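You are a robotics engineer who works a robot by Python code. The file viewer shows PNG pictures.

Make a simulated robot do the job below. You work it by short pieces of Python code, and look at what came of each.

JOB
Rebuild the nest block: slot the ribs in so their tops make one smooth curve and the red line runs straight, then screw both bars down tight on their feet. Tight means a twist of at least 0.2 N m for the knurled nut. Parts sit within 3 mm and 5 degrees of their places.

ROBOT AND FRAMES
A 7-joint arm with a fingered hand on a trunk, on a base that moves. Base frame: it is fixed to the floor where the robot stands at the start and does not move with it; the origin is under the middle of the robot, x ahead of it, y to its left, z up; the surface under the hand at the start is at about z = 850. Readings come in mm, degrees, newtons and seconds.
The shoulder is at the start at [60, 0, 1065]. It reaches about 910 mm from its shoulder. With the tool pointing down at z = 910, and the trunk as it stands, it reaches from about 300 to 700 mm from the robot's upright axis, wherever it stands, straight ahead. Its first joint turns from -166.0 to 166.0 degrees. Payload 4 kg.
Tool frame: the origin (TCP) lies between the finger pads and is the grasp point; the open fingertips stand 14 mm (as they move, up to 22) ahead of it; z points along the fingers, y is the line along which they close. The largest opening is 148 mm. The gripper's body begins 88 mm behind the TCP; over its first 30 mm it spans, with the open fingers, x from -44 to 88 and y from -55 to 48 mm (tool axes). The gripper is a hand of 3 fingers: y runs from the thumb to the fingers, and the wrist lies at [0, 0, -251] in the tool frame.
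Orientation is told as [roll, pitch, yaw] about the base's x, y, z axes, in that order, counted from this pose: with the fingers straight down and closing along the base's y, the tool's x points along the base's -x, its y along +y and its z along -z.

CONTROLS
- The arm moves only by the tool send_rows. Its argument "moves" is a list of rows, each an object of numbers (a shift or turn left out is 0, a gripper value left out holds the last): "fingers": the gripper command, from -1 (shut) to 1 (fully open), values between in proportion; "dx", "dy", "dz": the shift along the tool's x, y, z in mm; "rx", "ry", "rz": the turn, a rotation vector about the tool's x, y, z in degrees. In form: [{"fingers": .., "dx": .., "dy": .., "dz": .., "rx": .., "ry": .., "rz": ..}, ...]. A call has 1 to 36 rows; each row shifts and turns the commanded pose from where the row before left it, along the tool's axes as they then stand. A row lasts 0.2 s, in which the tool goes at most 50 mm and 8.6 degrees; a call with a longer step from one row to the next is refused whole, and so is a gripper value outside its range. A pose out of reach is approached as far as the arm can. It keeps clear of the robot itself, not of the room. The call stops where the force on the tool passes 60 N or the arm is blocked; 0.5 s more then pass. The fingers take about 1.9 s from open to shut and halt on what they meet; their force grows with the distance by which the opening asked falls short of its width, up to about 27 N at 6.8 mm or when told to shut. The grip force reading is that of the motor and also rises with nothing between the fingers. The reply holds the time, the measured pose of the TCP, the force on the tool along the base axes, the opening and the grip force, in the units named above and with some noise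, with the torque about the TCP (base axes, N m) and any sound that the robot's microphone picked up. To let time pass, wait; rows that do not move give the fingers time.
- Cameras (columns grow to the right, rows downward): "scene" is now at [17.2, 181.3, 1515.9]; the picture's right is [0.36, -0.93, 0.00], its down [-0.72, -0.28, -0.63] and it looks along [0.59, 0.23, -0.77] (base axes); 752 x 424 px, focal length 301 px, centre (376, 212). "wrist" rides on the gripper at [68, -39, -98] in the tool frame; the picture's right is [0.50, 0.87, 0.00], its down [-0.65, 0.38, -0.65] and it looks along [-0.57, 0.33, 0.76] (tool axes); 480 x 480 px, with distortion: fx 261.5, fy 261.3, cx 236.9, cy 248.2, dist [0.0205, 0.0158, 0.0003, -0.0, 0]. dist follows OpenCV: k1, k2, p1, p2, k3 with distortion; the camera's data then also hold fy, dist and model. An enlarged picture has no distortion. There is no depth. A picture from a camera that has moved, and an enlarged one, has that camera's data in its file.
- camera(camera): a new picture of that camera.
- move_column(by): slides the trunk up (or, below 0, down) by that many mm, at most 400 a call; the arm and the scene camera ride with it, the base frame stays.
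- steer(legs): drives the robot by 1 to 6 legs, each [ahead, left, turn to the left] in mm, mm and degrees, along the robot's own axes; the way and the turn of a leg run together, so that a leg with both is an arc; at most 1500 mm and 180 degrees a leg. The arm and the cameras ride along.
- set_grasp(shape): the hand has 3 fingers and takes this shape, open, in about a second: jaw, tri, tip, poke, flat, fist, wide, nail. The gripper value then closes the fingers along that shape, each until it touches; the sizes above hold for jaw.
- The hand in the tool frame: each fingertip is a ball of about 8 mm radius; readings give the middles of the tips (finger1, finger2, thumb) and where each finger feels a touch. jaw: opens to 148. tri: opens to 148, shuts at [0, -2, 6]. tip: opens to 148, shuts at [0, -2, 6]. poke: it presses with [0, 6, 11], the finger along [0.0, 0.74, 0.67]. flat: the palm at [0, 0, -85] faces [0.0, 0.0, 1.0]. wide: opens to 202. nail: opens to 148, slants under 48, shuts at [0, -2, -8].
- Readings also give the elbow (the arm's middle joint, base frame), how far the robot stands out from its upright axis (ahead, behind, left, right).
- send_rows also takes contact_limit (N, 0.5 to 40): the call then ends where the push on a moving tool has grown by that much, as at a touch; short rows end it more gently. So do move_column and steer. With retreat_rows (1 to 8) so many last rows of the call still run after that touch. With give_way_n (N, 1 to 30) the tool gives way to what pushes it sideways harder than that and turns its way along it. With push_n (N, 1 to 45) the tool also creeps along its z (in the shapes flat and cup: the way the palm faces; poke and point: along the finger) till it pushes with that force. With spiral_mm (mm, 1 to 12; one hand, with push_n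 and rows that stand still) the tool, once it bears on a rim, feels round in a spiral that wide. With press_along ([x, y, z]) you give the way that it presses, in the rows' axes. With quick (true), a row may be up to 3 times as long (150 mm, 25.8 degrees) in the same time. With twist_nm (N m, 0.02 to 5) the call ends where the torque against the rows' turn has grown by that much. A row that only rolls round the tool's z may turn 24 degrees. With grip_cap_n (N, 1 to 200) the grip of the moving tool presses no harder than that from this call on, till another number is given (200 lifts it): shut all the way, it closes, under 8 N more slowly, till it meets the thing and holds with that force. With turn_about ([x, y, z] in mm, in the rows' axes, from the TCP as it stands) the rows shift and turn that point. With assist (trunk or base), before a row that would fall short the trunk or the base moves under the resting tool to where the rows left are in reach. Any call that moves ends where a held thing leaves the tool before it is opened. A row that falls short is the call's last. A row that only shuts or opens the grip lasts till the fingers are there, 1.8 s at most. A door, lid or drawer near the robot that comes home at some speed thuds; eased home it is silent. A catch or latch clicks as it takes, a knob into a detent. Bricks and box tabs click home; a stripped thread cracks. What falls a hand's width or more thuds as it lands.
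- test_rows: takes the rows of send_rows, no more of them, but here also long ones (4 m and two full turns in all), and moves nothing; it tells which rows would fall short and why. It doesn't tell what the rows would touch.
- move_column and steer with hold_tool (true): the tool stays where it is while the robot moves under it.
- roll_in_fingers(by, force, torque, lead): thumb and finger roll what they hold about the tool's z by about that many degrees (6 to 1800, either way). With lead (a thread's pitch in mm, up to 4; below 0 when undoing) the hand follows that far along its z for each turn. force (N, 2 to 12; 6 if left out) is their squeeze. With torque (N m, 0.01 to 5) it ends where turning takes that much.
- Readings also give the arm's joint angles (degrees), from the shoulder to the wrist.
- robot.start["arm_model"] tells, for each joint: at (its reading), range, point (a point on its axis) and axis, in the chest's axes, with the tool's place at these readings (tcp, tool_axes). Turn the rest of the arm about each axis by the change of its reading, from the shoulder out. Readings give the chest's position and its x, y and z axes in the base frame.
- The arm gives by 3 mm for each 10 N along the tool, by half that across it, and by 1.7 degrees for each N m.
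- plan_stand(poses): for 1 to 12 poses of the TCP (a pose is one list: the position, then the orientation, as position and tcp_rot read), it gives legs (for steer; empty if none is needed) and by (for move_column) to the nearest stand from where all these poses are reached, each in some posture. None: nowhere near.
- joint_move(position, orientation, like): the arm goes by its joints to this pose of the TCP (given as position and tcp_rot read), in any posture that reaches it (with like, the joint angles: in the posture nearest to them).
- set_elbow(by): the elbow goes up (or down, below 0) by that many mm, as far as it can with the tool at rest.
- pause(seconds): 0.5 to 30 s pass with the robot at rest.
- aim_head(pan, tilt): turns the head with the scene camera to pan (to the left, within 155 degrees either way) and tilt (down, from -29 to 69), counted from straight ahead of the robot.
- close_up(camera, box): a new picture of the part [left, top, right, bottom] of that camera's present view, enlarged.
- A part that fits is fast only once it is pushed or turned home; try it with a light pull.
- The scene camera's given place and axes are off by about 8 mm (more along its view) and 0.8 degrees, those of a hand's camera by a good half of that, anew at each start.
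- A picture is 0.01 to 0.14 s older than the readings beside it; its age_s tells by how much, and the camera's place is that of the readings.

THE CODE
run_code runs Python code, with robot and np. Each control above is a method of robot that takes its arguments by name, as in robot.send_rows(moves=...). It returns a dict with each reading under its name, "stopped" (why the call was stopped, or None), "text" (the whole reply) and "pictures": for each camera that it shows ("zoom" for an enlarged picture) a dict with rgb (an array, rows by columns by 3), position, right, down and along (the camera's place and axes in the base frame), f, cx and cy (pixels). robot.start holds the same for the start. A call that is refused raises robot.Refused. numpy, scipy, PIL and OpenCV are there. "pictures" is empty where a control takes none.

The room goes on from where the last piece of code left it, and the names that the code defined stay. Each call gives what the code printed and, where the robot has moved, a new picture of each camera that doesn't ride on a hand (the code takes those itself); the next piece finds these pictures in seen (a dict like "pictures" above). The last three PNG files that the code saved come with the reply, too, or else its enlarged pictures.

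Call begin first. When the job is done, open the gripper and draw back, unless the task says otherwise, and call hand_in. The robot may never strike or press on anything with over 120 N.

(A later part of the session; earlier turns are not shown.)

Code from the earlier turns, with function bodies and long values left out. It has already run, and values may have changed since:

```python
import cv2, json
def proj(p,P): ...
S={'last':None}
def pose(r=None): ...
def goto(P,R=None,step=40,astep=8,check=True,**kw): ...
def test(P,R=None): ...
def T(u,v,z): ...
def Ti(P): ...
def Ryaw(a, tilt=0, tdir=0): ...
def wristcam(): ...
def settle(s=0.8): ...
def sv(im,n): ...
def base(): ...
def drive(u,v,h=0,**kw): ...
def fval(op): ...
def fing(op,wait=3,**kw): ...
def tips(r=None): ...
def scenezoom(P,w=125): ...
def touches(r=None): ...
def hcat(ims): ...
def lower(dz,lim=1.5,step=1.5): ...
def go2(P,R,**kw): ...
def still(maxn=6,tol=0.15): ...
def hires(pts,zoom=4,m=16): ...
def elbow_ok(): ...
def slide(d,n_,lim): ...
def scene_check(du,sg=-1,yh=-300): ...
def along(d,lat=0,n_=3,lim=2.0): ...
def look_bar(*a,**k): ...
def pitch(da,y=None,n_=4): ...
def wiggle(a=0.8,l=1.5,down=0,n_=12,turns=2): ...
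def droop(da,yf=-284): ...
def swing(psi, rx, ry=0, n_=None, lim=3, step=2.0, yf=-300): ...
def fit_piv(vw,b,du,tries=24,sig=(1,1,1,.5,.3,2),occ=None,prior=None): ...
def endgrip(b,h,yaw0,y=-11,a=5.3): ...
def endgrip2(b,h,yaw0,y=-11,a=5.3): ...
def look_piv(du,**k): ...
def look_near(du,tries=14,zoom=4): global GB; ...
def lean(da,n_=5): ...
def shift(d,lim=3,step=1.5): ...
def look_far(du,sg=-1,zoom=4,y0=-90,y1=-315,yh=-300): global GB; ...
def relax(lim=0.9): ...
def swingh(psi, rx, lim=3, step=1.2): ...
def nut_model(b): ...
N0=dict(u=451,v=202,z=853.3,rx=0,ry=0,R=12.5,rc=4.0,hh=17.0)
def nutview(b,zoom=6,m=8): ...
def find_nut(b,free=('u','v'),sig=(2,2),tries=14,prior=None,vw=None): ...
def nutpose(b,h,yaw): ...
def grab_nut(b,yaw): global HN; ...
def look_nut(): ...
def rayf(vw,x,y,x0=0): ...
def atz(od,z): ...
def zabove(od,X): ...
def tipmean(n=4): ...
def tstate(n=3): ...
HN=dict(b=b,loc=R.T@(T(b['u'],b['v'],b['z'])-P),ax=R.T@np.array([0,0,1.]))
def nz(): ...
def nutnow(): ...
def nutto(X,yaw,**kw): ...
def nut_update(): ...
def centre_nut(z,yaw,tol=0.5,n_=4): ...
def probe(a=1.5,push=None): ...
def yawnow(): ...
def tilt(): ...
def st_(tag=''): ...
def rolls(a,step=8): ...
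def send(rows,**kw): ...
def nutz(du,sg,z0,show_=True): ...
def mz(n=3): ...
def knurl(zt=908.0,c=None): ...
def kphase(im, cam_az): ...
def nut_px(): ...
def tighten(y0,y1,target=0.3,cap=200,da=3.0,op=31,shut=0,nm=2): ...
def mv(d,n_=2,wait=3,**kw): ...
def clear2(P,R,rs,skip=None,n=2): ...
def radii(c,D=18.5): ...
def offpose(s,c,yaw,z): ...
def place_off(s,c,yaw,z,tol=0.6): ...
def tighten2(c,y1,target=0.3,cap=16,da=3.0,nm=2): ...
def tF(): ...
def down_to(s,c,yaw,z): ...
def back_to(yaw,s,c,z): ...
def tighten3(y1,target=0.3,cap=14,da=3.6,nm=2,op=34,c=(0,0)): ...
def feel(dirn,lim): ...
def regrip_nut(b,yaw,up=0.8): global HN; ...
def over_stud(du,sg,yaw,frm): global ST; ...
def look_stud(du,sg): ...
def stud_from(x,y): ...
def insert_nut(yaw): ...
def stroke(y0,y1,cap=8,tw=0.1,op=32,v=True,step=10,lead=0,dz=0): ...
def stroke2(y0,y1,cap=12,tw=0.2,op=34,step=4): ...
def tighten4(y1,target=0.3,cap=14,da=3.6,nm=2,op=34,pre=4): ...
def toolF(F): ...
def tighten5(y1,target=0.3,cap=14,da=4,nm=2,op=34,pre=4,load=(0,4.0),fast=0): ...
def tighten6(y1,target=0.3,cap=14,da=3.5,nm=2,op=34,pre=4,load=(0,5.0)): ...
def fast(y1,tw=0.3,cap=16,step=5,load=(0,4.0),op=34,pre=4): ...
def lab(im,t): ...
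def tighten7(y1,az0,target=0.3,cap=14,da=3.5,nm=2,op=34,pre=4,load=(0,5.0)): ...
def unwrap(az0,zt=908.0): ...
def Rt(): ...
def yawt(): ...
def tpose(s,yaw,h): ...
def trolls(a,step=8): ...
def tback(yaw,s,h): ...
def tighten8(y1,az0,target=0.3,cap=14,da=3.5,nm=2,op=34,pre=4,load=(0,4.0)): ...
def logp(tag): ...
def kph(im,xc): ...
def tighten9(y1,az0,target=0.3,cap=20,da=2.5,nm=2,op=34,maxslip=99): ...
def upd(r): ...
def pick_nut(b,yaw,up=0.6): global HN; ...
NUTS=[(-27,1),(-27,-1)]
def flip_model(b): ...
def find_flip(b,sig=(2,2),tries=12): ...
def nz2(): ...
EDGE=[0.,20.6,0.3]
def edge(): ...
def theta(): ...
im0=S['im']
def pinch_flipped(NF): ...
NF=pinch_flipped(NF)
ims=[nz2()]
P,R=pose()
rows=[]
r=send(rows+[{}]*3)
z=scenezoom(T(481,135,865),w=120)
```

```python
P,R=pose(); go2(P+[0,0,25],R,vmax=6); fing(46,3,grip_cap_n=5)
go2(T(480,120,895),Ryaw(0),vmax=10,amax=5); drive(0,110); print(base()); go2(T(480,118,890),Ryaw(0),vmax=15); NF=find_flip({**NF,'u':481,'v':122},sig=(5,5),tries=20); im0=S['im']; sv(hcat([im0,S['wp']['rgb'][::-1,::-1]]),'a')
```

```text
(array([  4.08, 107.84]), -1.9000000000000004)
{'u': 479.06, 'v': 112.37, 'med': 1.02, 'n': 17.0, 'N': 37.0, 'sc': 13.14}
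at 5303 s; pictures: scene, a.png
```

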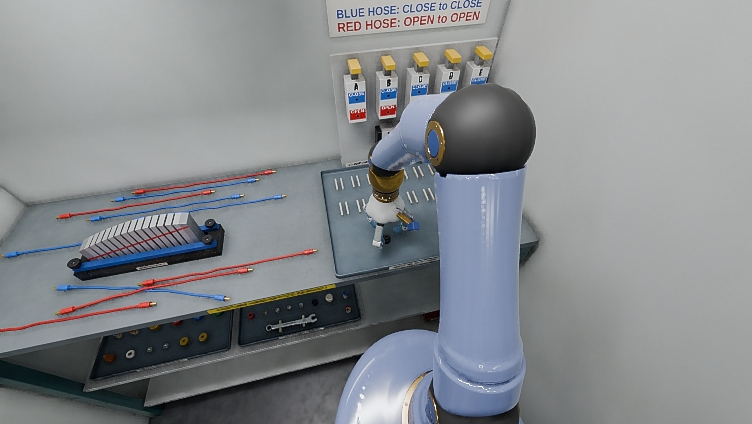

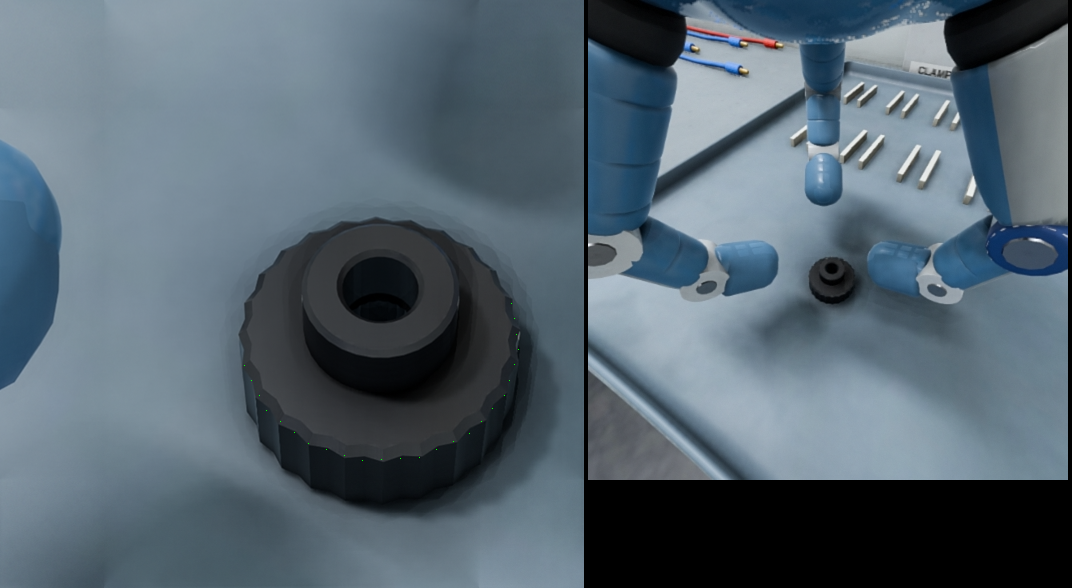

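```python
NF=pinch_flipped(NF); im0=S['im']
mv((0,0,4),2); r=send([{'rx':2.75}]*24+[{}],turn_about=EDGE,contact_limit=3); still(); print(r['stopped'],edge(),theta())
P,R=pose(); e=edge(); go2(P+T(480-e[0],-120-e[1],862-e[2]),R,vmax=8); still(); print(edge(),touches(),elbow_ok(),S['last']['joint angles'])
vw=hires([T(480+x,y,z) for x in (-30,30) for y in (-165,-115) for z in (853,875)],zoom=3,m=4); S['sv']=vw; im=vw['rgb'].copy()
for (vv,zz,col) in ((-150,853.3,(255,0,0)),(-156,869.5,(0,255,0))):
    for uu in range(440,530,10): q=proj(vw,T(uu,vv,zz)); cv2.circle(im,(int(q[0]),int(q[1])),1,col,-1)
sv(hcat([im[::-1,::-1],S['wp']['rgb'][::-1,::-1]]),'a')
```

```text
{'u': 479.81, 'v': 113.3, 'med': 1.14, 'n': 17.0, 'N': 38.0, 'sc': 12.57}
{'u': 478.82, 'v': 112.37, 'med': 1.15, 'n': 17.0, 'N': 38.0, 'sc': 12.51}
[0.99 9.26 4.66] [None, None, None]
lowered 4.2 stop stopped in row 6: the force on the tool changed by as much as was asked; the commanded pose now lies on the row's line, as far along as the tool got F [-0.22 -0.16  0.85]
[None, None, None]
t 5322.5 op 23.9 gf 5.0 tips [[17.6, 8.3, -7.5], [-19.4, 9.1, -8.1], [0.2, -16.2, -10.3]] touch [[12.0, 8.7, -6.0], [-12.2, 9.1, -5.8], [nan, nan, nan]]
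(0, 0, 4) yaw -0.1 P [480.5 103.7 858.5] F [ 0.1 -0.1 -0.6] Mz 0.01 op 23.9 gf 4.4 
    [0.03 0.11] [-19.4, 9.1, -8.1] [[469.1, 113.3, 864.7], [492.7, 112.3, 864.5], None]
t 5324.8 op 23.9 gf 4.9 tips [[17.6, 8.3, -7.5], [-19.4, 9.1, -8.1], [0.2, -16.2, -10.3]] touch [[12.0, 9.1, -5.6], [-12.0, 9.0, -5.9], [nan, nan, nan]]
(0, 0, 4) yaw -0.1 P [479.4 102.3 861.1] F [-0.   0.2 -0.3] Mz 0.0 op 23.9 gf 4.7 
    [-0.06  0.12] [-19.4, 9.1, -8.1] [[468.6, 111.0, 866.8], [491.9, 111.4, 867.1], None]
None [480.14 123.17 861.46] 66.08701006453306
[ 479.21 -119.47  860.61] [[467.8, -116.9, 874.2], [491.5, -117.2, 874.4], None] [ 327.04  209.41 1249.4 ] [-26.7, 52.1, -31.1, 112.6, -64.5, 47.6, -29.6]
at 5343 s; pictures: scene, a.png
```

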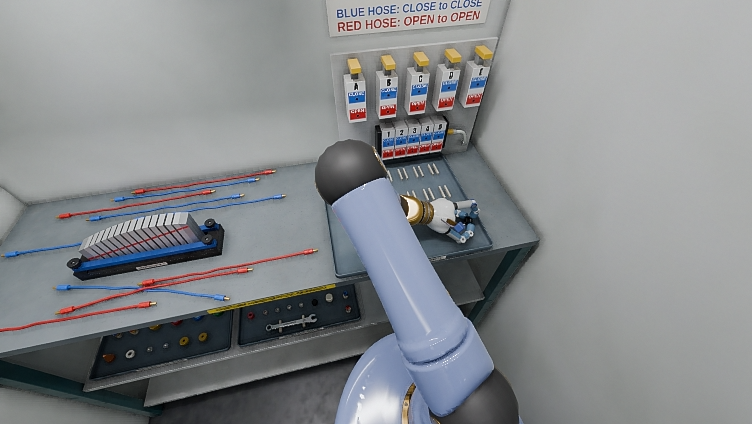

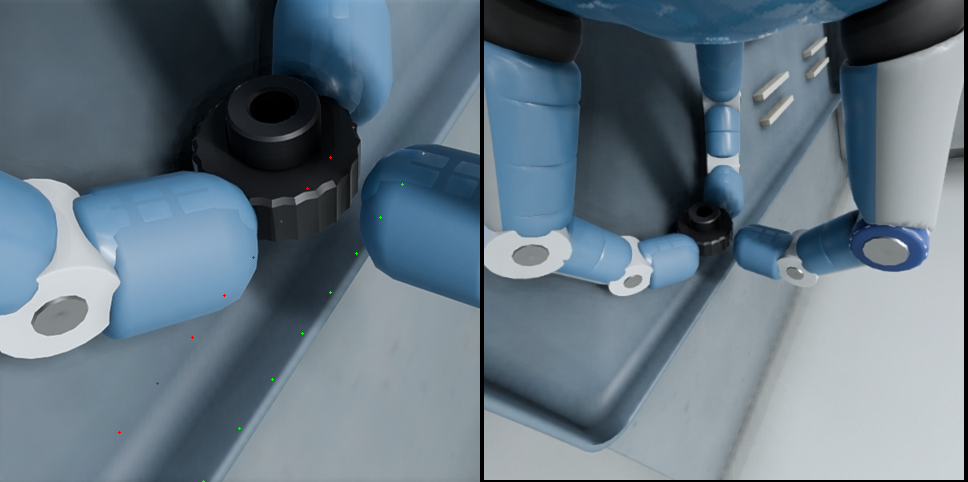

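```python
mv((0,-15,0),5); lower(10,lim=1.0,step=0.8); still(); print(edge(),touches()); mv((0,0,1.2),1); print(edge())
st=slide((0,-22,0),22,1.5); print(edge()); im0=nz2(); sv(hcat([im0,S['wp']['rgb'][::-1,::-1]]),'a'); z=scenezoom(T(481,-140,865),w=90); sv(z['rgb'],'b')
```

```text
(0, -15, 0) yaw -0.1 P [ 479.4 -143.2  877.8] F [ 0.  -0.  -0.2] Mz -0.01 op 23.8 gf 4.9 
    [ -0.08 -52.35] [-19.4, 9.1, -8.1] [[467.3, -133.8, 872.1], [491.8, -133.0, 871.7], None]
lowered 3.8 stop stopped in row 10: the force on the tool changed by as much as was asked; the commanded pose now lies on the row's line, as far along as the tool got F [-0.14 -0.22  0.27]
[ 478.82 -134.87  854.11] [[467.2, -133.9, 868.8], [490.4, -133.5, 868.6], None]
(0, 0, 1.2) yaw -0.1 P [ 480.  -142.7  873.4] F [-0.2  0.1  0.1] Mz -0.03 op 23.7 gf 5.5 
    [ -0.06 -52.3 ] [-19.5, 7.9, -8.3] [[468.2, -133.2, 869.3], [491.8, -132.8, 869.2], None]
[ 479.99 -134.54  854.5 ]
stop stopped in row 18: the force on the tool changed by as much as was asked; the commanded pose now lies on the row's line, as far along as the tool got
23.9 gf 5.2 F [0.  0.5 0.8] tips [[462.8, -145.9, 870.9], [501.0, -146.7, 870.7], [481.2, -154.7, 893.5]] touch [[469.4, -147.7, 870.2], [493.6, -148.7, 869.5], None]
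[ 481.48 -149.31  855.53]
at 5354 s; pictures: scene, a.png, b.png
```

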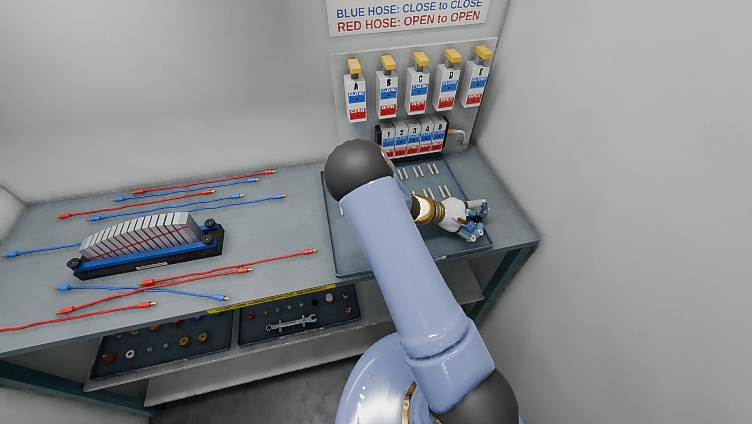

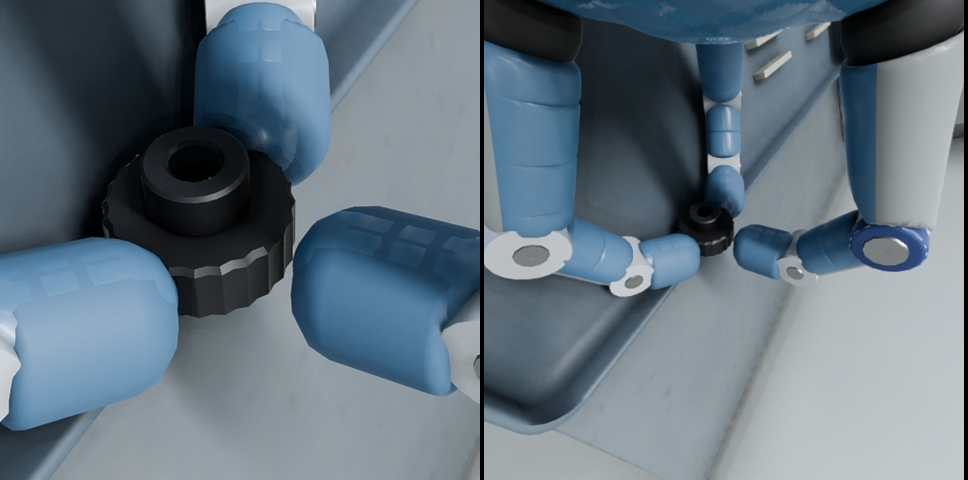

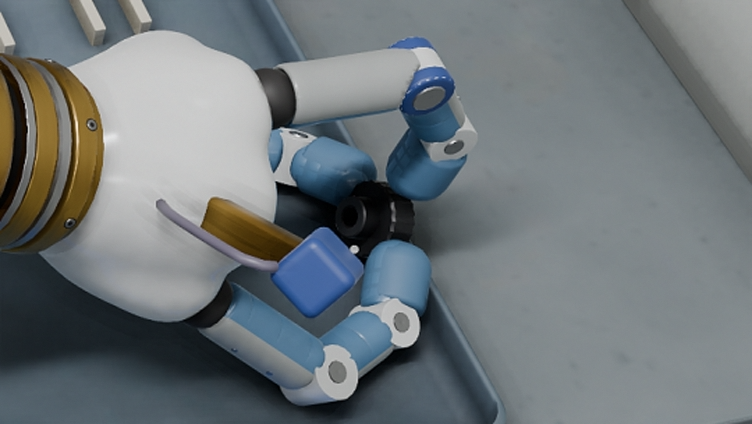

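```python
r=send([{'fingers':fval(33)}]+[{}]*6); print(Ti(r['mean force'])); settle(1.5); still(); print(touches()); im0=nz2()
z=scenezoom(T(481,-140,865),w=70); sv(z['rgb'],'b'); sv(hcat([im0,S['wp']['rgb'][::-1,::-1]]),'a')
```

```text
[ 0.26 -0.16  4.56]
[[443.0, -133.5, 853.8], [520.2, -133.5, 854.3], None]
at 5358 s; pictures: scene, b.png, a.png
```

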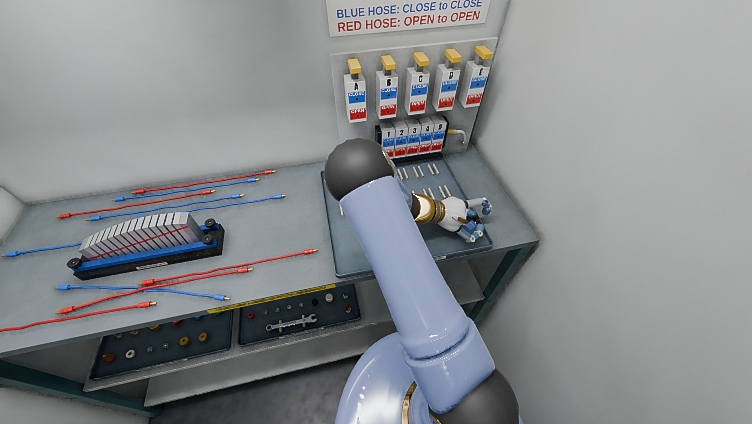

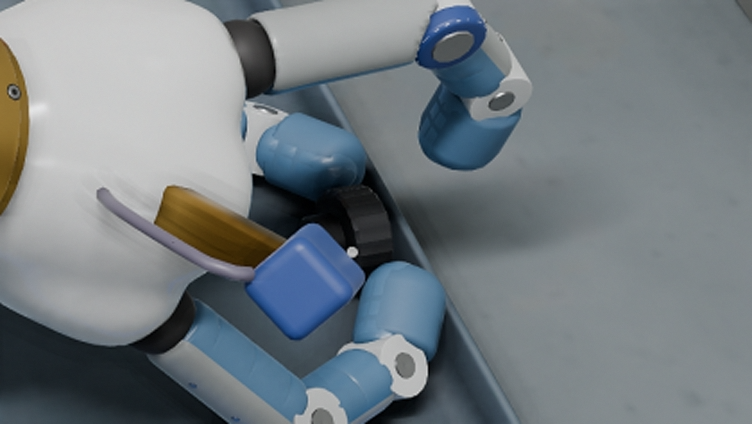

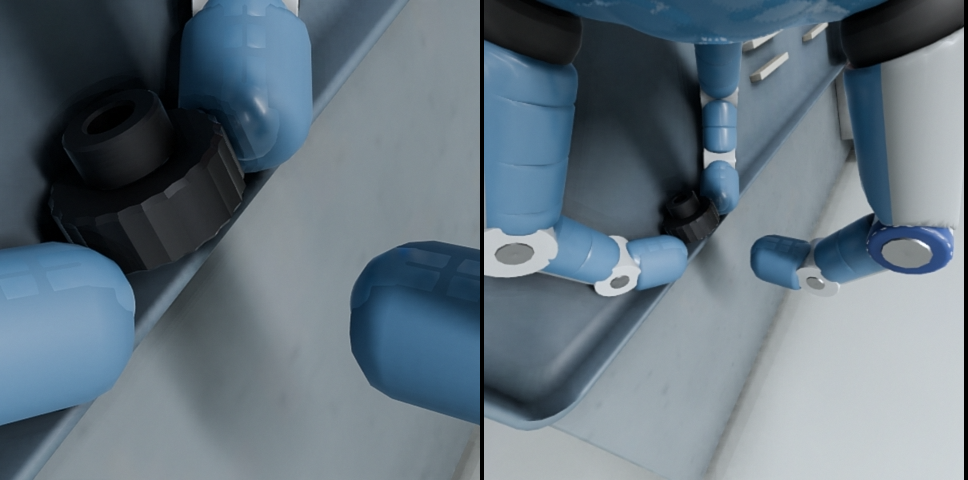

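```python
mv((0,0,4),3); fing(42,3); mv((0,0,10),5); P,R=pose(); go2(P+[0,0,45],R,vmax=6); im0=nz2()
go2(T(480,-135,905),Ryaw(0),vmax=10,amax=5); print(elbow_ok()); still()
vw=hires([T(481+x,y,z) for x in (-20,20) for y in (-160,-120) for z in (853,880)],zoom=5,m=4); S['sv']=vw
sv(hcat([vw['rgb'][::-1,::-1],S['wp']['rgb'][::-1,::-1]]),'a')
```

```text
(0, 0, 4) yaw -0.2 P [ 480.2 -157.1  879.1] F [0.1 0.  0.5] Mz 0.02 op 33.7 gf 0.1 
    [ -0.16 -52.35] [-21.5, 11.3, -8.3] [None, None, None]
(0, 0, 10) yaw -0.2 P [ 479.8 -158.7  889. ] F [-0.4 -0.2 -0.1] Mz -0.01 op 41.0 gf 0.0 
    [ -0.19 -52.32] [-24.7, 14.0, -7.9] [None, None, None]
[ 241.     -5.86 1332.7 ]
at 5372 s; pictures: scene, a.png
```

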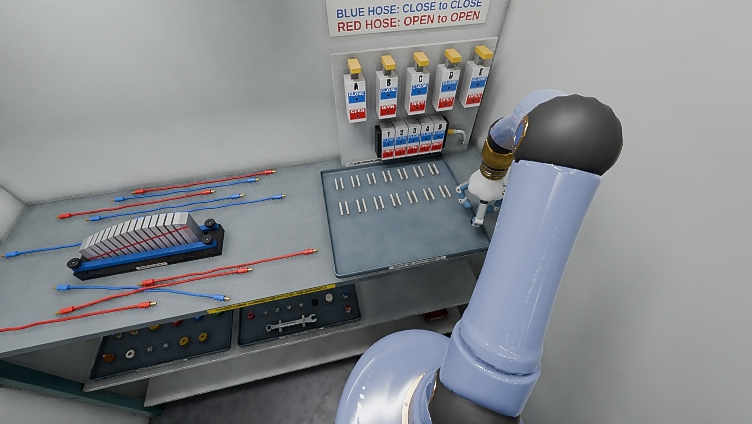

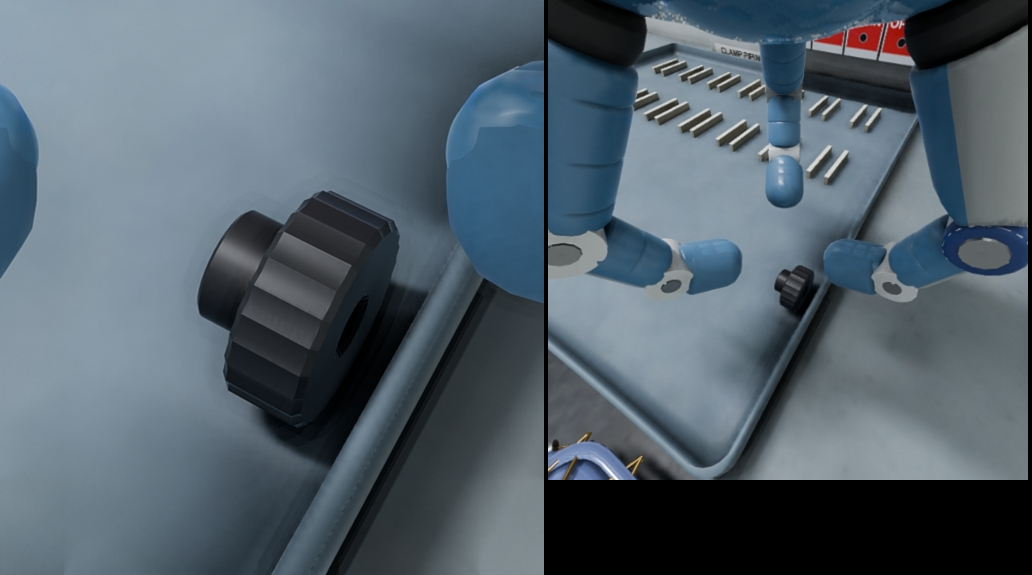

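```python
X=atz(rayf(S['sv'],352,327),865.9); print(X); fing(47,3); R=Ryaw(0)
P0=T(X[0],X[1]-13+31,872.5); go2(P0+[0,0,22],R,vmax=6); still(); r=goto(P0,R,step=2,contact_limit=1.5); still(); print(Ti(tips()),touches()); ims=[nz2()]
for k in range(4):
    P,R=pose(); r=goto(P+T(0,9,872.5-P[2]),Ryaw(0),step=1.5,contact_limit=2); still(); print(r['stopped'],Ti(tips())[2],touches()); ims.append(nz2())
    if r['stopped']: break
sv(cv2.resize(hcat(ims),None,fx=0.65,fy=0.65),'a'); sv(S['wp']['rgb'][::-1,::-1],'b')
```

```text
[ 479.52 -150.29  865.9 ]
[[ 451.41 -117.28  880.36]
 [ 505.51 -117.15  881.4 ]
 [ 478.94 -163.96  880.87]] [None, None, None]
None [ 478.64 -153.43  878.75] [None, None, None]
None [ 478.23 -145.19  881.78] [None, None, None]
None [ 476.93 -135.88  881.55] [None, None, None]
None [ 477.23 -126.61  879.87] [None, None, None]
at 5390 s; pictures: scene, a.png, b.png
```

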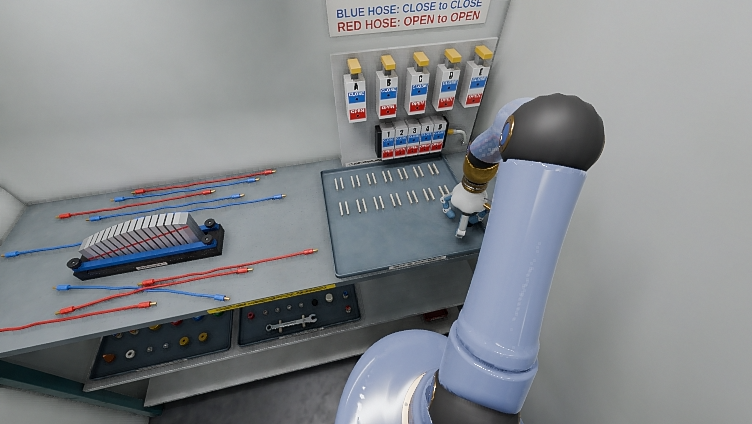

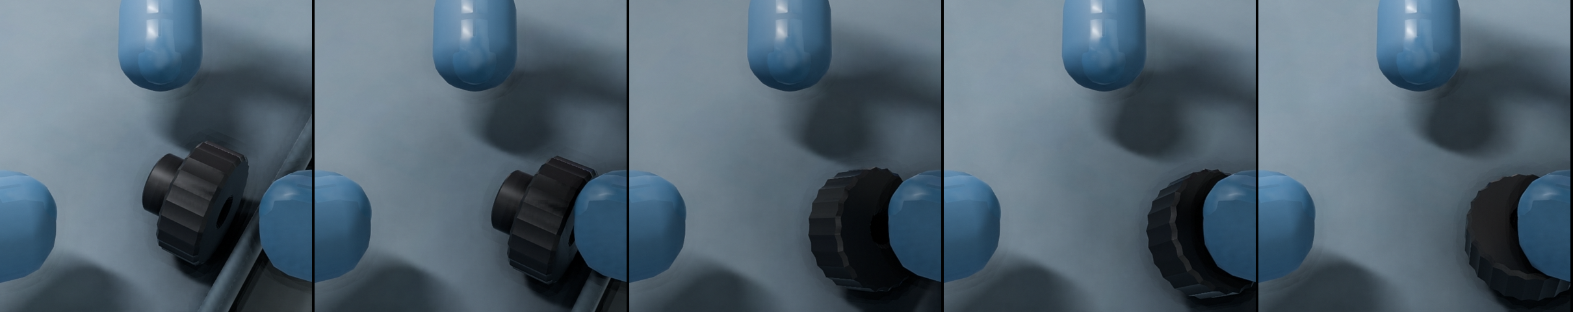

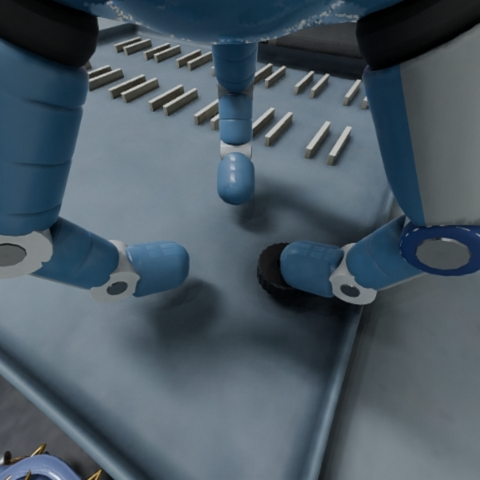

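```python
mv((0,0,8),4); P,R=pose(); go2(T(479,-120,915),R,vmax=6); still(); N2=find_nut({**N0,'u':479,'v':-120},sig=(4,4),tries=18); sv(hcat([S['im'],S['wp']['rgb'][::-1,::-1]]),'a')
```

```text
(0, 0, 8) yaw -0.0 P [478.  -95.2 880.6] F [-0.2  0.3 -0.2] Mz 0.0 op 47.9 gf 0.0 
    [-0.02  0.16] [-26.7, 16.2, -8.6] [None, None, None]
{'u': 477.88, 'v': -122.33, 'z': 853.3, 'rx': 0.0, 'ry': 0.0, 'R': 12.65, 'rc': 3.3, 'med': 0.57, 'n': 86.0, 'N': 128.0, 'sc': 47.46}
at 5396 s; pictures: scene, a.png
```

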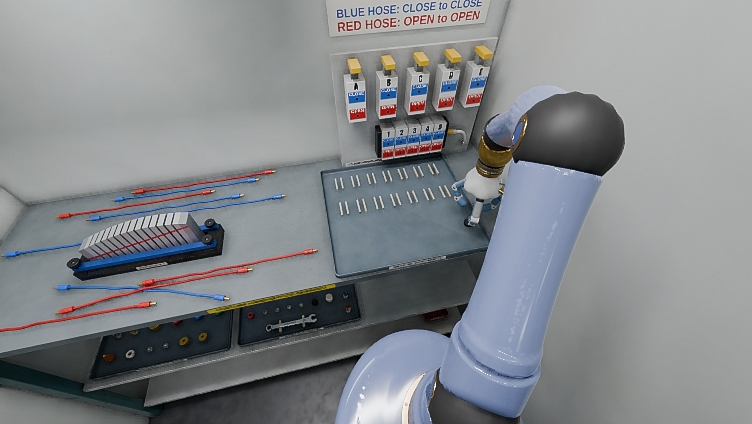

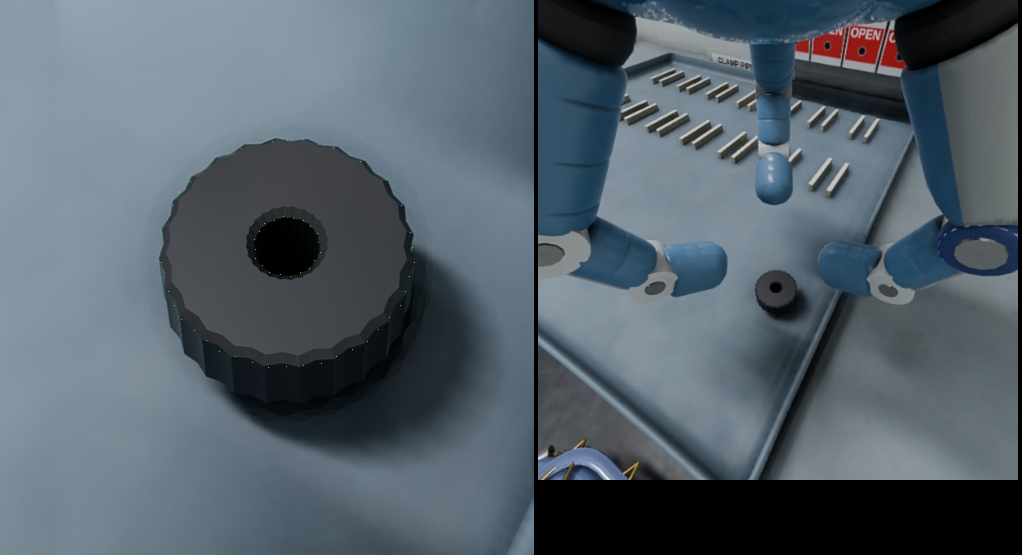

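```python
import inspect,time
print(N2, Ti(N2) if len(np.shape(N2))==1 and len(N2)==3 else None)
```

```text
{'u': 477.88418790015265, 'v': -122.32749015066699, 'z': 853.3, 'rx': 0, 'ry': 0, 'R': 12.65, 'rc': 3.3, 'hh': 16.6, 'med': 0.571422967609873, 'n': 86, 'N': 128, 'sc': 47.45851099417293} None
at 5396 s; pictures: none, as the robot has not moved
```

```python
st_()
```

```text
 yaw 0.1 P [ 478.4 -120.1  913.8] F [ 0.4 -0.3  0.3] Mz 0.03 op 47.9 gf 0.1
at 5396 s; pictures: none, as the robot has not moved
```

```python
go2(T(479,-120,960),Ryaw(0),vmax=15)
upd(robot.set_grasp(shape='tri')); fing(34,6,grip_cap_n=6)
go2(*nutpose(N2,50,-60),vmax=15,amax=6)
st_(); b=find_nut(N2,sig=(1,1),tries=8); sv(S['im'],'a')
```

```text
yaw -59.8 P [ 478.2 -123.6  910.1] F [ 0.2  0.2 -0.1] Mz 0.0 op 34.1 gf 0.0 
{'u': 477.55, 'v': -122.41, 'z': 853.3, 'rx': 0.0, 'ry': 0.0, 'R': 12.65, 'rc': 3.3, 'med': 0.58, 'n': 80.0, 'N': 122.0, 'sc': 44.98}
at 5407 s; pictures: scene, a.png
```

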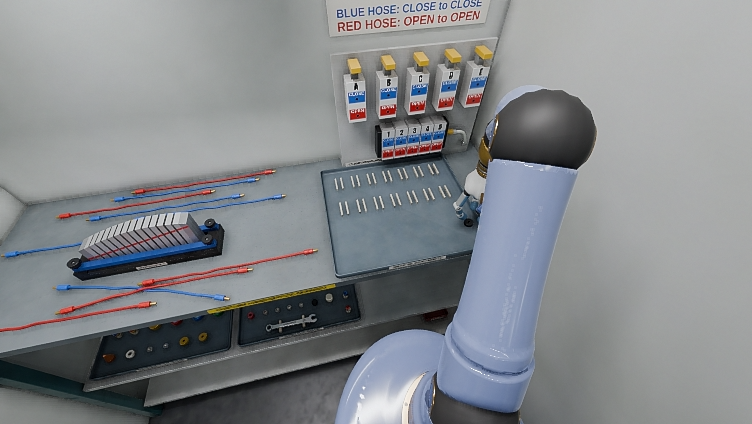

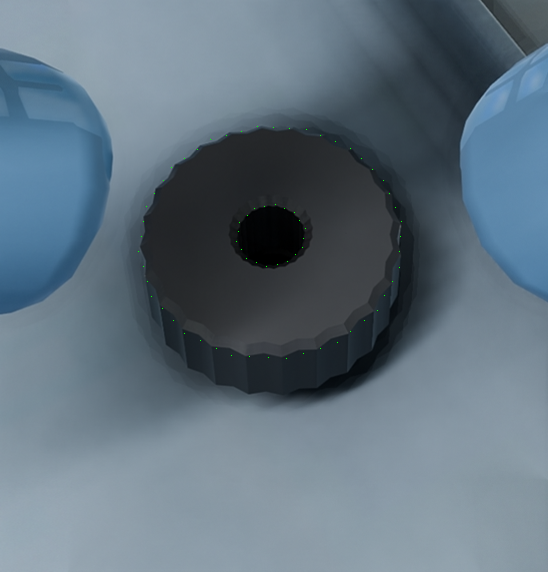

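```python
N2=b; pick_nut(N2,-60); sv(S['im'],'a'); st_()
```

```text
{'u': 476.55, 'v': -121.91, 'z': 853.3, 'rx': 0.0, 'ry': 0.0, 'R': 12.65, 'rc': 3.3, 'med': 0.53, 'n': 84.0, 'N': 123.0, 'sc': 46.18}
{'u': 476.43, 'v': -122.36, 'z': 853.3, 'rx': 0.0, 'ry': 0.0, 'R': 12.65, 'rc': 3.3, 'med': 0.73, 'n': 74.0, 'N': 122.0, 'sc': 43.97}
lowered 2.9 stop stopped in row 6: the force on the tool changed by as much as was asked; the commanded pose now lies on the row's line, as far along as the tool got F [0.28 0.14 0.84]
[None, [499.6, -134.4, 855.2], None]
{'u': 477.63, 'v': -121.63, 'z': 853.3, 'rx': 0.0, 'ry': 0.0, 'R': 12.65, 'rc': 3.3, 'med': 0.68, 'n': 78.0, 'N': 125.0, 'sc': 44.83}
centre err [0.47 0.53 0.6 ] z 869.521 [None, [498.7, -134.4, 854.3], None]
870.115 [None, None, None]
t 5420.9 op 23.3 gf 6.0 tips [[17.0, 9.4, 4.6], [-16.6, 7.8, 4.9], [0.3, -19.0, 6.1]] touch [[12.2, 6.0, 4.9], [-11.1, 5.0, 5.4], [-0.2, -13.1, 4.3]]
{'u': 475.9, 'v': -120.2, 'z': 853.3, 'rx': 0.0, 'ry': 0.0, 'R': 12.65, 'rc': 3.3, 'med': 1.1, 'n': 53.0, 'N': 112.0, 'sc': 37.07}
[ 1.6  -2.2  16.84]
t 5425.5 op 24.4 gf 5.7 tips [[17.0, 9.4, 4.6], [-16.6, 7.8, 4.9], [-0.1, -18.0, 4.8]] touch [[10.8, 5.7, 4.9], [-10.9, 4.9, 5.0], [-0.4, -13.0, 5.1]]
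 yaw -60.2 P [ 477.7 -121.4  872.9] F [ 0.2 -0.1 -0.2] Mz 0.02 op 24.4 gf 5.6
at 5426 s; pictures: scene, a.png
```

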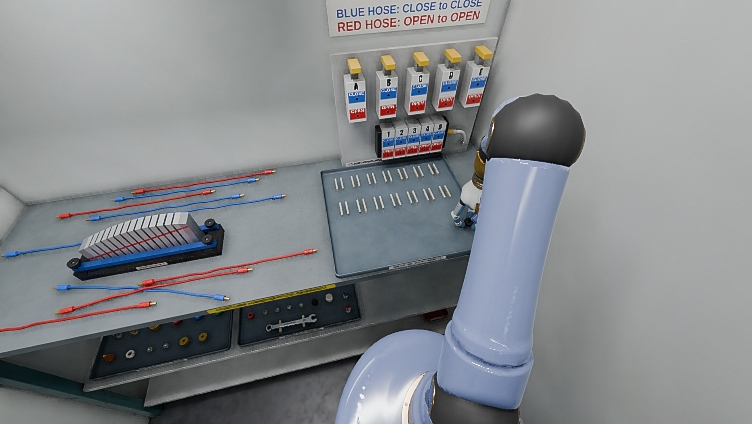

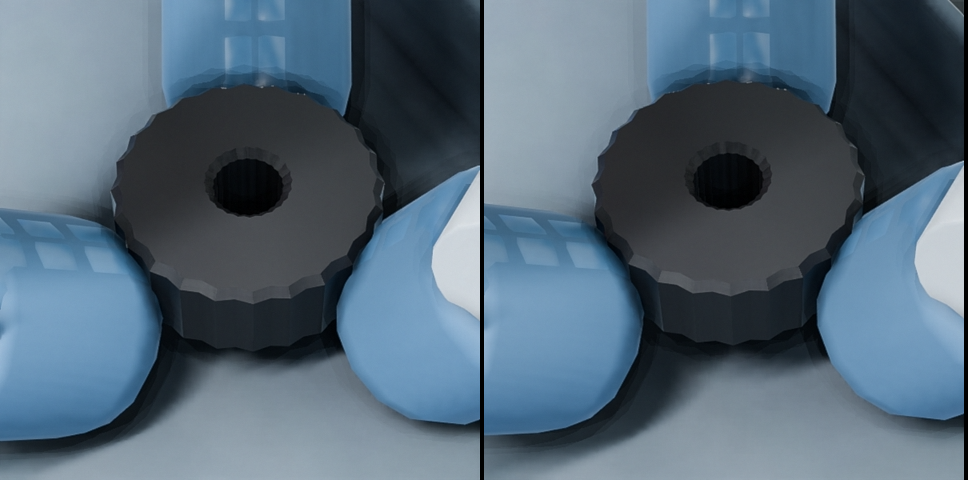

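```python
ims=[nz()]
rows=[{'dz':-6},{'dz':6},{'dx':6},{'dx':-6},{'dy':-6},{'dy':6},{'rz':6},{'rz':-6}]
r=send(rows); print(r['stopped']); settle(3); still(); tstate(); ims.append(nz()); sv(hcat(ims),'a'); st_()
```

```text
None
t 5432.6 op 24.2 gf 5.9 tips [[17.0, 9.4, 4.6], [-16.2, 7.8, 4.6], [0.0, -19.2, 5.1]] touch [[12.1, 5.9, 4.8], [-11.1, 4.7, 5.0], [-0.3, -13.0, 5.4]]
 yaw -59.9 P [ 478.6 -121.8  873.5] F [-0.1 -0.1 -0.4] Mz -0.04 op 24.2 gf 5.6
at 5433 s; pictures: scene, a.png
```

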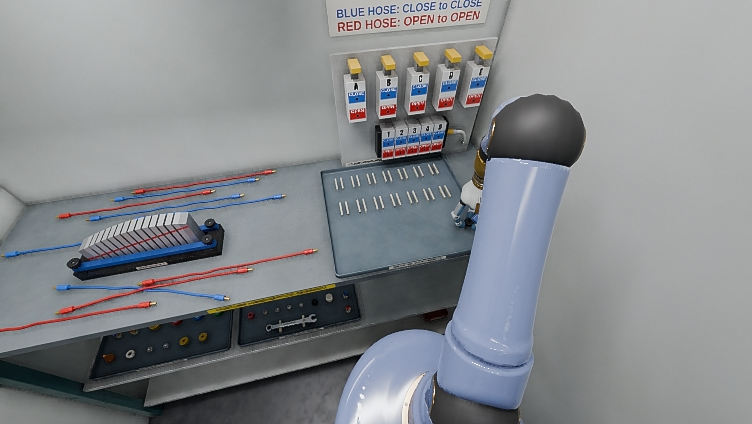

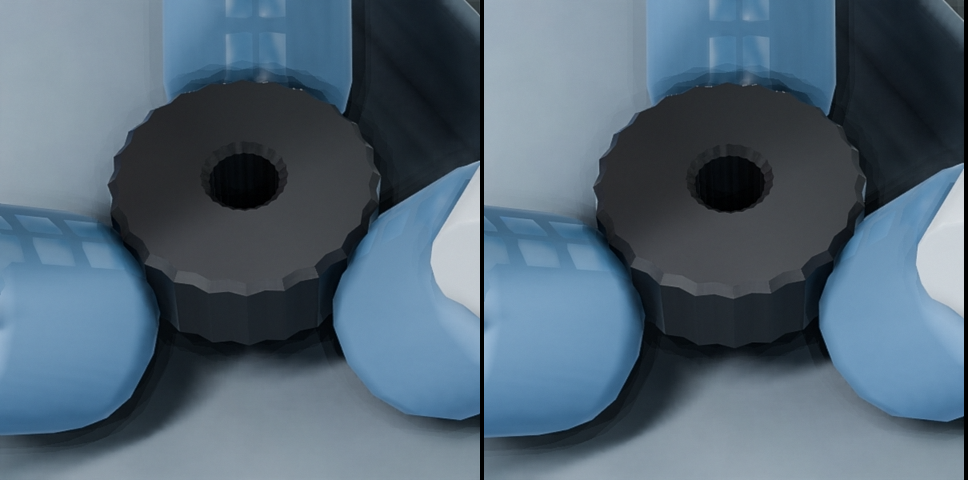

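```python
P,R=pose(); go2(T(474,-112,895),Ryaw(-60),vmax=5); tstate(1); ims=[nz()]
go2(T(462,-60,905),Ryaw(-75),vmax=8); tstate(1)
go2(T(462,60,914),Ryaw(-90),vmax=10); tstate(1); ims.append(nz()); sv(hcat(ims),'a'); st_(); print(base()); print(S['last']['text'])
```

```text
t 5435.4 op 24.2 gf 6.1 tips [[17.0, 9.4, 4.6], [-16.2, 7.8, 4.6], [0.0, -19.2, 5.1]] touch [[11.7, 5.4, 5.4], [-11.5, 5.2, 5.0], [0.1, -12.8, 4.8]]
t 5439.2 op 24.2 gf 5.6 tips [[17.0, 9.4, 4.6], [-16.2, 7.8, 4.6], [0.0, -19.2, 5.1]] touch [[12.8, 4.9, 4.7], [-11.0, 4.7, 5.6], [0.0, -12.9, 4.8]]
t 5444.3 op 24.3 gf 5.6 tips [[16.2, 8.1, 4.8], [-15.6, 7.2, 5.4], [0.0, -19.2, 5.1]] touch [[11.3, 6.0, 5.2], [-11.0, 4.0, 4.2], [0.2, -13.0, 5.0]]
 yaw -89.8 P [462.3  60.8 915.9] F [-0.2  0.1 -0. ] Mz 0.02 op 24.3 gf 5.6 
(array([  3.99, 108.27]), -1.9000000000000004)
t: 5444.3
position: [431.4, 176.9, 915.9]
tcp_rot: [-0.1, 0.1, -75.0]
force: [0.4, -0.2, -0.7]
mean force: [-0.26, 0.08, -0.03]
torque: [0.02, 0.01, 0.02]
opening: 24.3
gripper_force: 5.6
shape: tri
fingertips: [[16.2, 8.1, 4.8], [-15.6, 7.2, 5.4], [0.0, -19.2, 5.1]]
touch: [[11.3, 6.0, 5.2], [-11.0, 4.0, 4.2], [0.2, -13.0, 5.0]]
joint angles: [-3.3, 20.4, -9.5, 115.2, 5.0, 44.9, -11.3]
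elbow: [180.6, 155.0, 1367.2]
trunk travel left (down, up): [-502.0, 88.0]
robot x, y, heading: [-23.8, 105.7, 12.9]
stands out: [512.0, 297.0, 325.0, 276.0]
chest position: [-26.4, 106.7, 1066.7]
chest axes: [[0.9751, 0.2216, -0.0001], [-0.2216, 0.9751, -0.0001], [0.0001, 0.0001, 1.0]]
head pan, tilt: [-10.0, 50.1]
at 5444 s; pictures: scene, a.png
```

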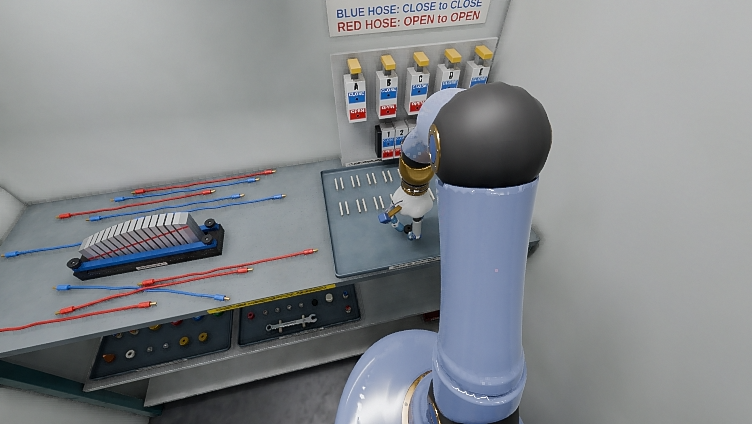

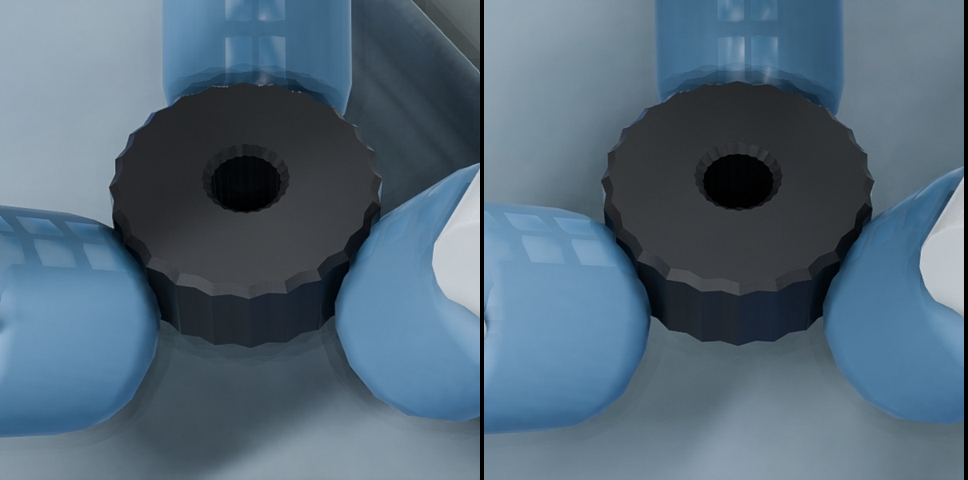

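```python
drive(0,700); settle(1); tstate(1); st_(); print(base()); sv(nz(),'a'); sv(wristcam()['rgb'][::-1,::-1],'b')
```

```text
t 5450.2 op 23.8 gf 5.9 tips [[17.0, 8.8, 5.5], [-16.3, 7.4, 5.1], [0.4, -18.7, 6.7]] touch [[12.8, 6.3, 4.8], [-11.3, 4.8, 4.7], [0.6, -13.1, 5.3]]
 yaw -89.8 P [459.8 653.5 915.1] F [ 0.4 -0.3  0.2] Mz 0.01 op 23.8 gf 5.9 
(array([ -3.88, 702.09]), -1.9000000000000004)
at 5450 s; pictures: scene, a.png, b.png
```

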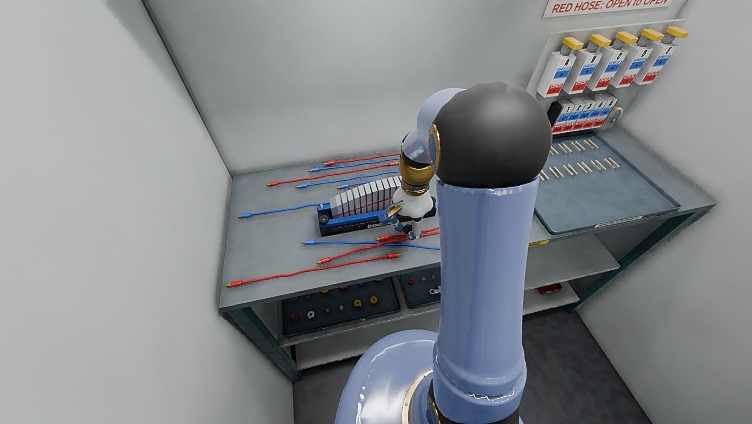

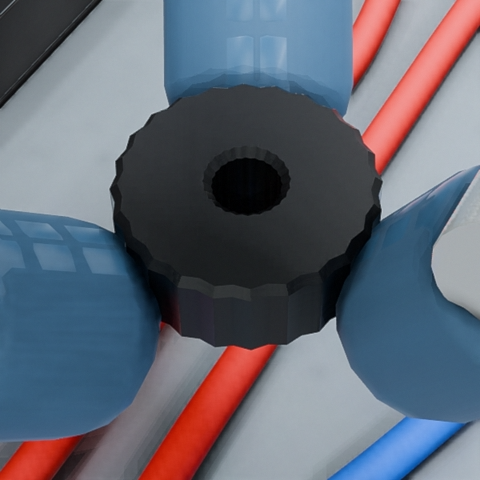

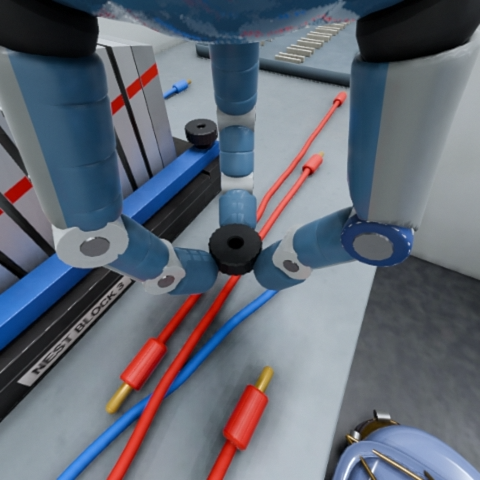

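```python
print(NUTS)
for p in [(460,800,925),(460,915,935),(530,915,945),(596,915,945),(596,893,943),(596,863,942)]:
    try: print(p,clear2(T(*p),Ryaw(-90)),test(T(*p),Ryaw(-90)).split('\n')[0][:60])
    except Exception as e: print(e)
```

```text
[(-27, 1), (-27, -1)]
clear2() missing 1 required positional argument: 'rs'
clear2() missing 1 required positional argument: 'rs'
clear2() missing 1 required positional argument: 'rs'
clear2() missing 1 required positional argument: 'rs'
clear2() missing 1 required positional argument: 'rs'
clear2() missing 1 required positional argument: 'rs'
at 5450 s; pictures: none, as the robot has not moved
```

```python
NUTS.append((27,-1))
for p in [(460,800,925),(460,915,935),(530,915,945),(596,915,945),(596,893,943),(596,863,942),(596,863,912)]:
    try: print(p,clear2(T(*p),Ryaw(-90),(19,19,19),skip=(27,1)),test(T(*p),Ryaw(-90)).split('\n')[0][:60])
    except Exception as e: print(repr(e))
```

```text
(460, 800, 925) [(53.8, 'b6', 10), (54.0, 'table', 2)] every row is in reach
(460, 915, 935) [(56.1, 'nut-27,1', 11), (64.0, 'table', 2)] every row is in reach
(530, 915, 945) [(26.5, 'nut-27,1', 12), (39.1, 'endL', 11)] every row is in reach
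(596, 915, 945) [(42.1, 'bar27', 12), (46.1, 'endL', 11)] every row is in reach
(596, 893, 943) [(28.6, 'endL', 11), (32.3, 'nut-27,1', 22)] every row is in reach
(596, 863, 942) [(11.3, 'endL', 12), (18.5, 'f5', 12)] every row is in reach
(596, 863, 912) [(3.8, 'bar27', 12), (3.8, 'nut-27,1', 22)] every row is in reach
at 5450 s; pictures: scene
```

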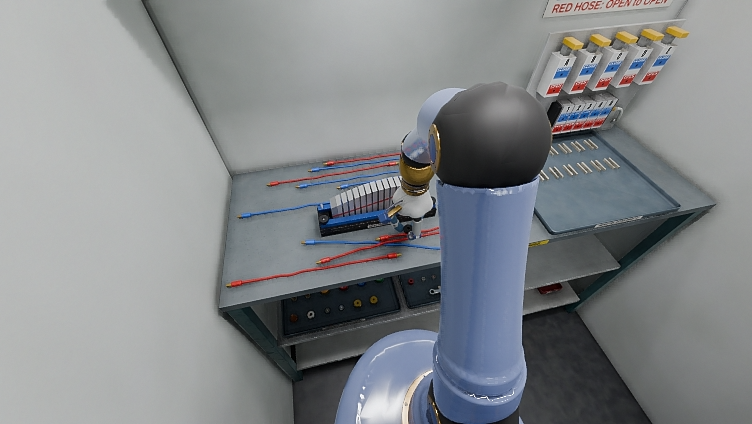

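```python
go2(T(460,915,935),Ryaw(-90),vmax=14); tstate(1)
go2(T(596,912,946),Ryaw(-90),vmax=10); tstate(1)
HN['loc']=np.array([0.7,-0.8,17.])
over_stud(27,1,-90,(0,30)); tstate(1); st_()
```

```text
t 5457.7 op 24.2 gf 6.3 tips [[17.0, 8.8, 5.5], [-16.3, 7.4, 5.1], [0.3, -19.1, 4.9]] touch [[10.9, 5.7, 4.9], [-11.7, 4.4, 4.8], [0.0, -12.8, 5.2]]
t 5463.4 op 24.2 gf 6.0 tips [[17.0, 8.8, 5.5], [-16.3, 7.4, 5.1], [0.3, -19.1, 4.9]] touch [[12.6, 6.3, 4.5], [-11.1, 4.8, 4.5], [0.5, -13.1, 5.1]]
{'u': 594.5, 'v': 862.82, 'z': 928.93, 'rx': -0.24, 'ry': 0.26, 'R': 12.65, 'rc': 3.3, 'med': 0.66, 'n': 75.0, 'N': 123.0, 'sc': 44.4}
jump [-1.26  1.72  1.32] loc [ 2.42 -2.06 15.68]
906 333.9005913090348 301.5121401971946
891.3 335.7950451039939 373.251927952975
[594.44 862.75 928.93] [595.74 862.64 906.  ]
t 5469.1 op 23.9 gf 6.1 tips [[16.8, 9.3, 5.4], [-15.4, 8.1, 4.9], [0.3, -18.7, 4.5]] touch [[12.1, 6.7, 5.1], [-11.3, 5.2, 4.7], [0.2, -13.0, 4.9]]
 yaw -89.9 P [595.9 862.1 942.7] F [0.1 0.2 0.1] Mz -0.03 op 23.9 gf 6.1
at 5469 s; pictures: scene, a.png, b.png
```

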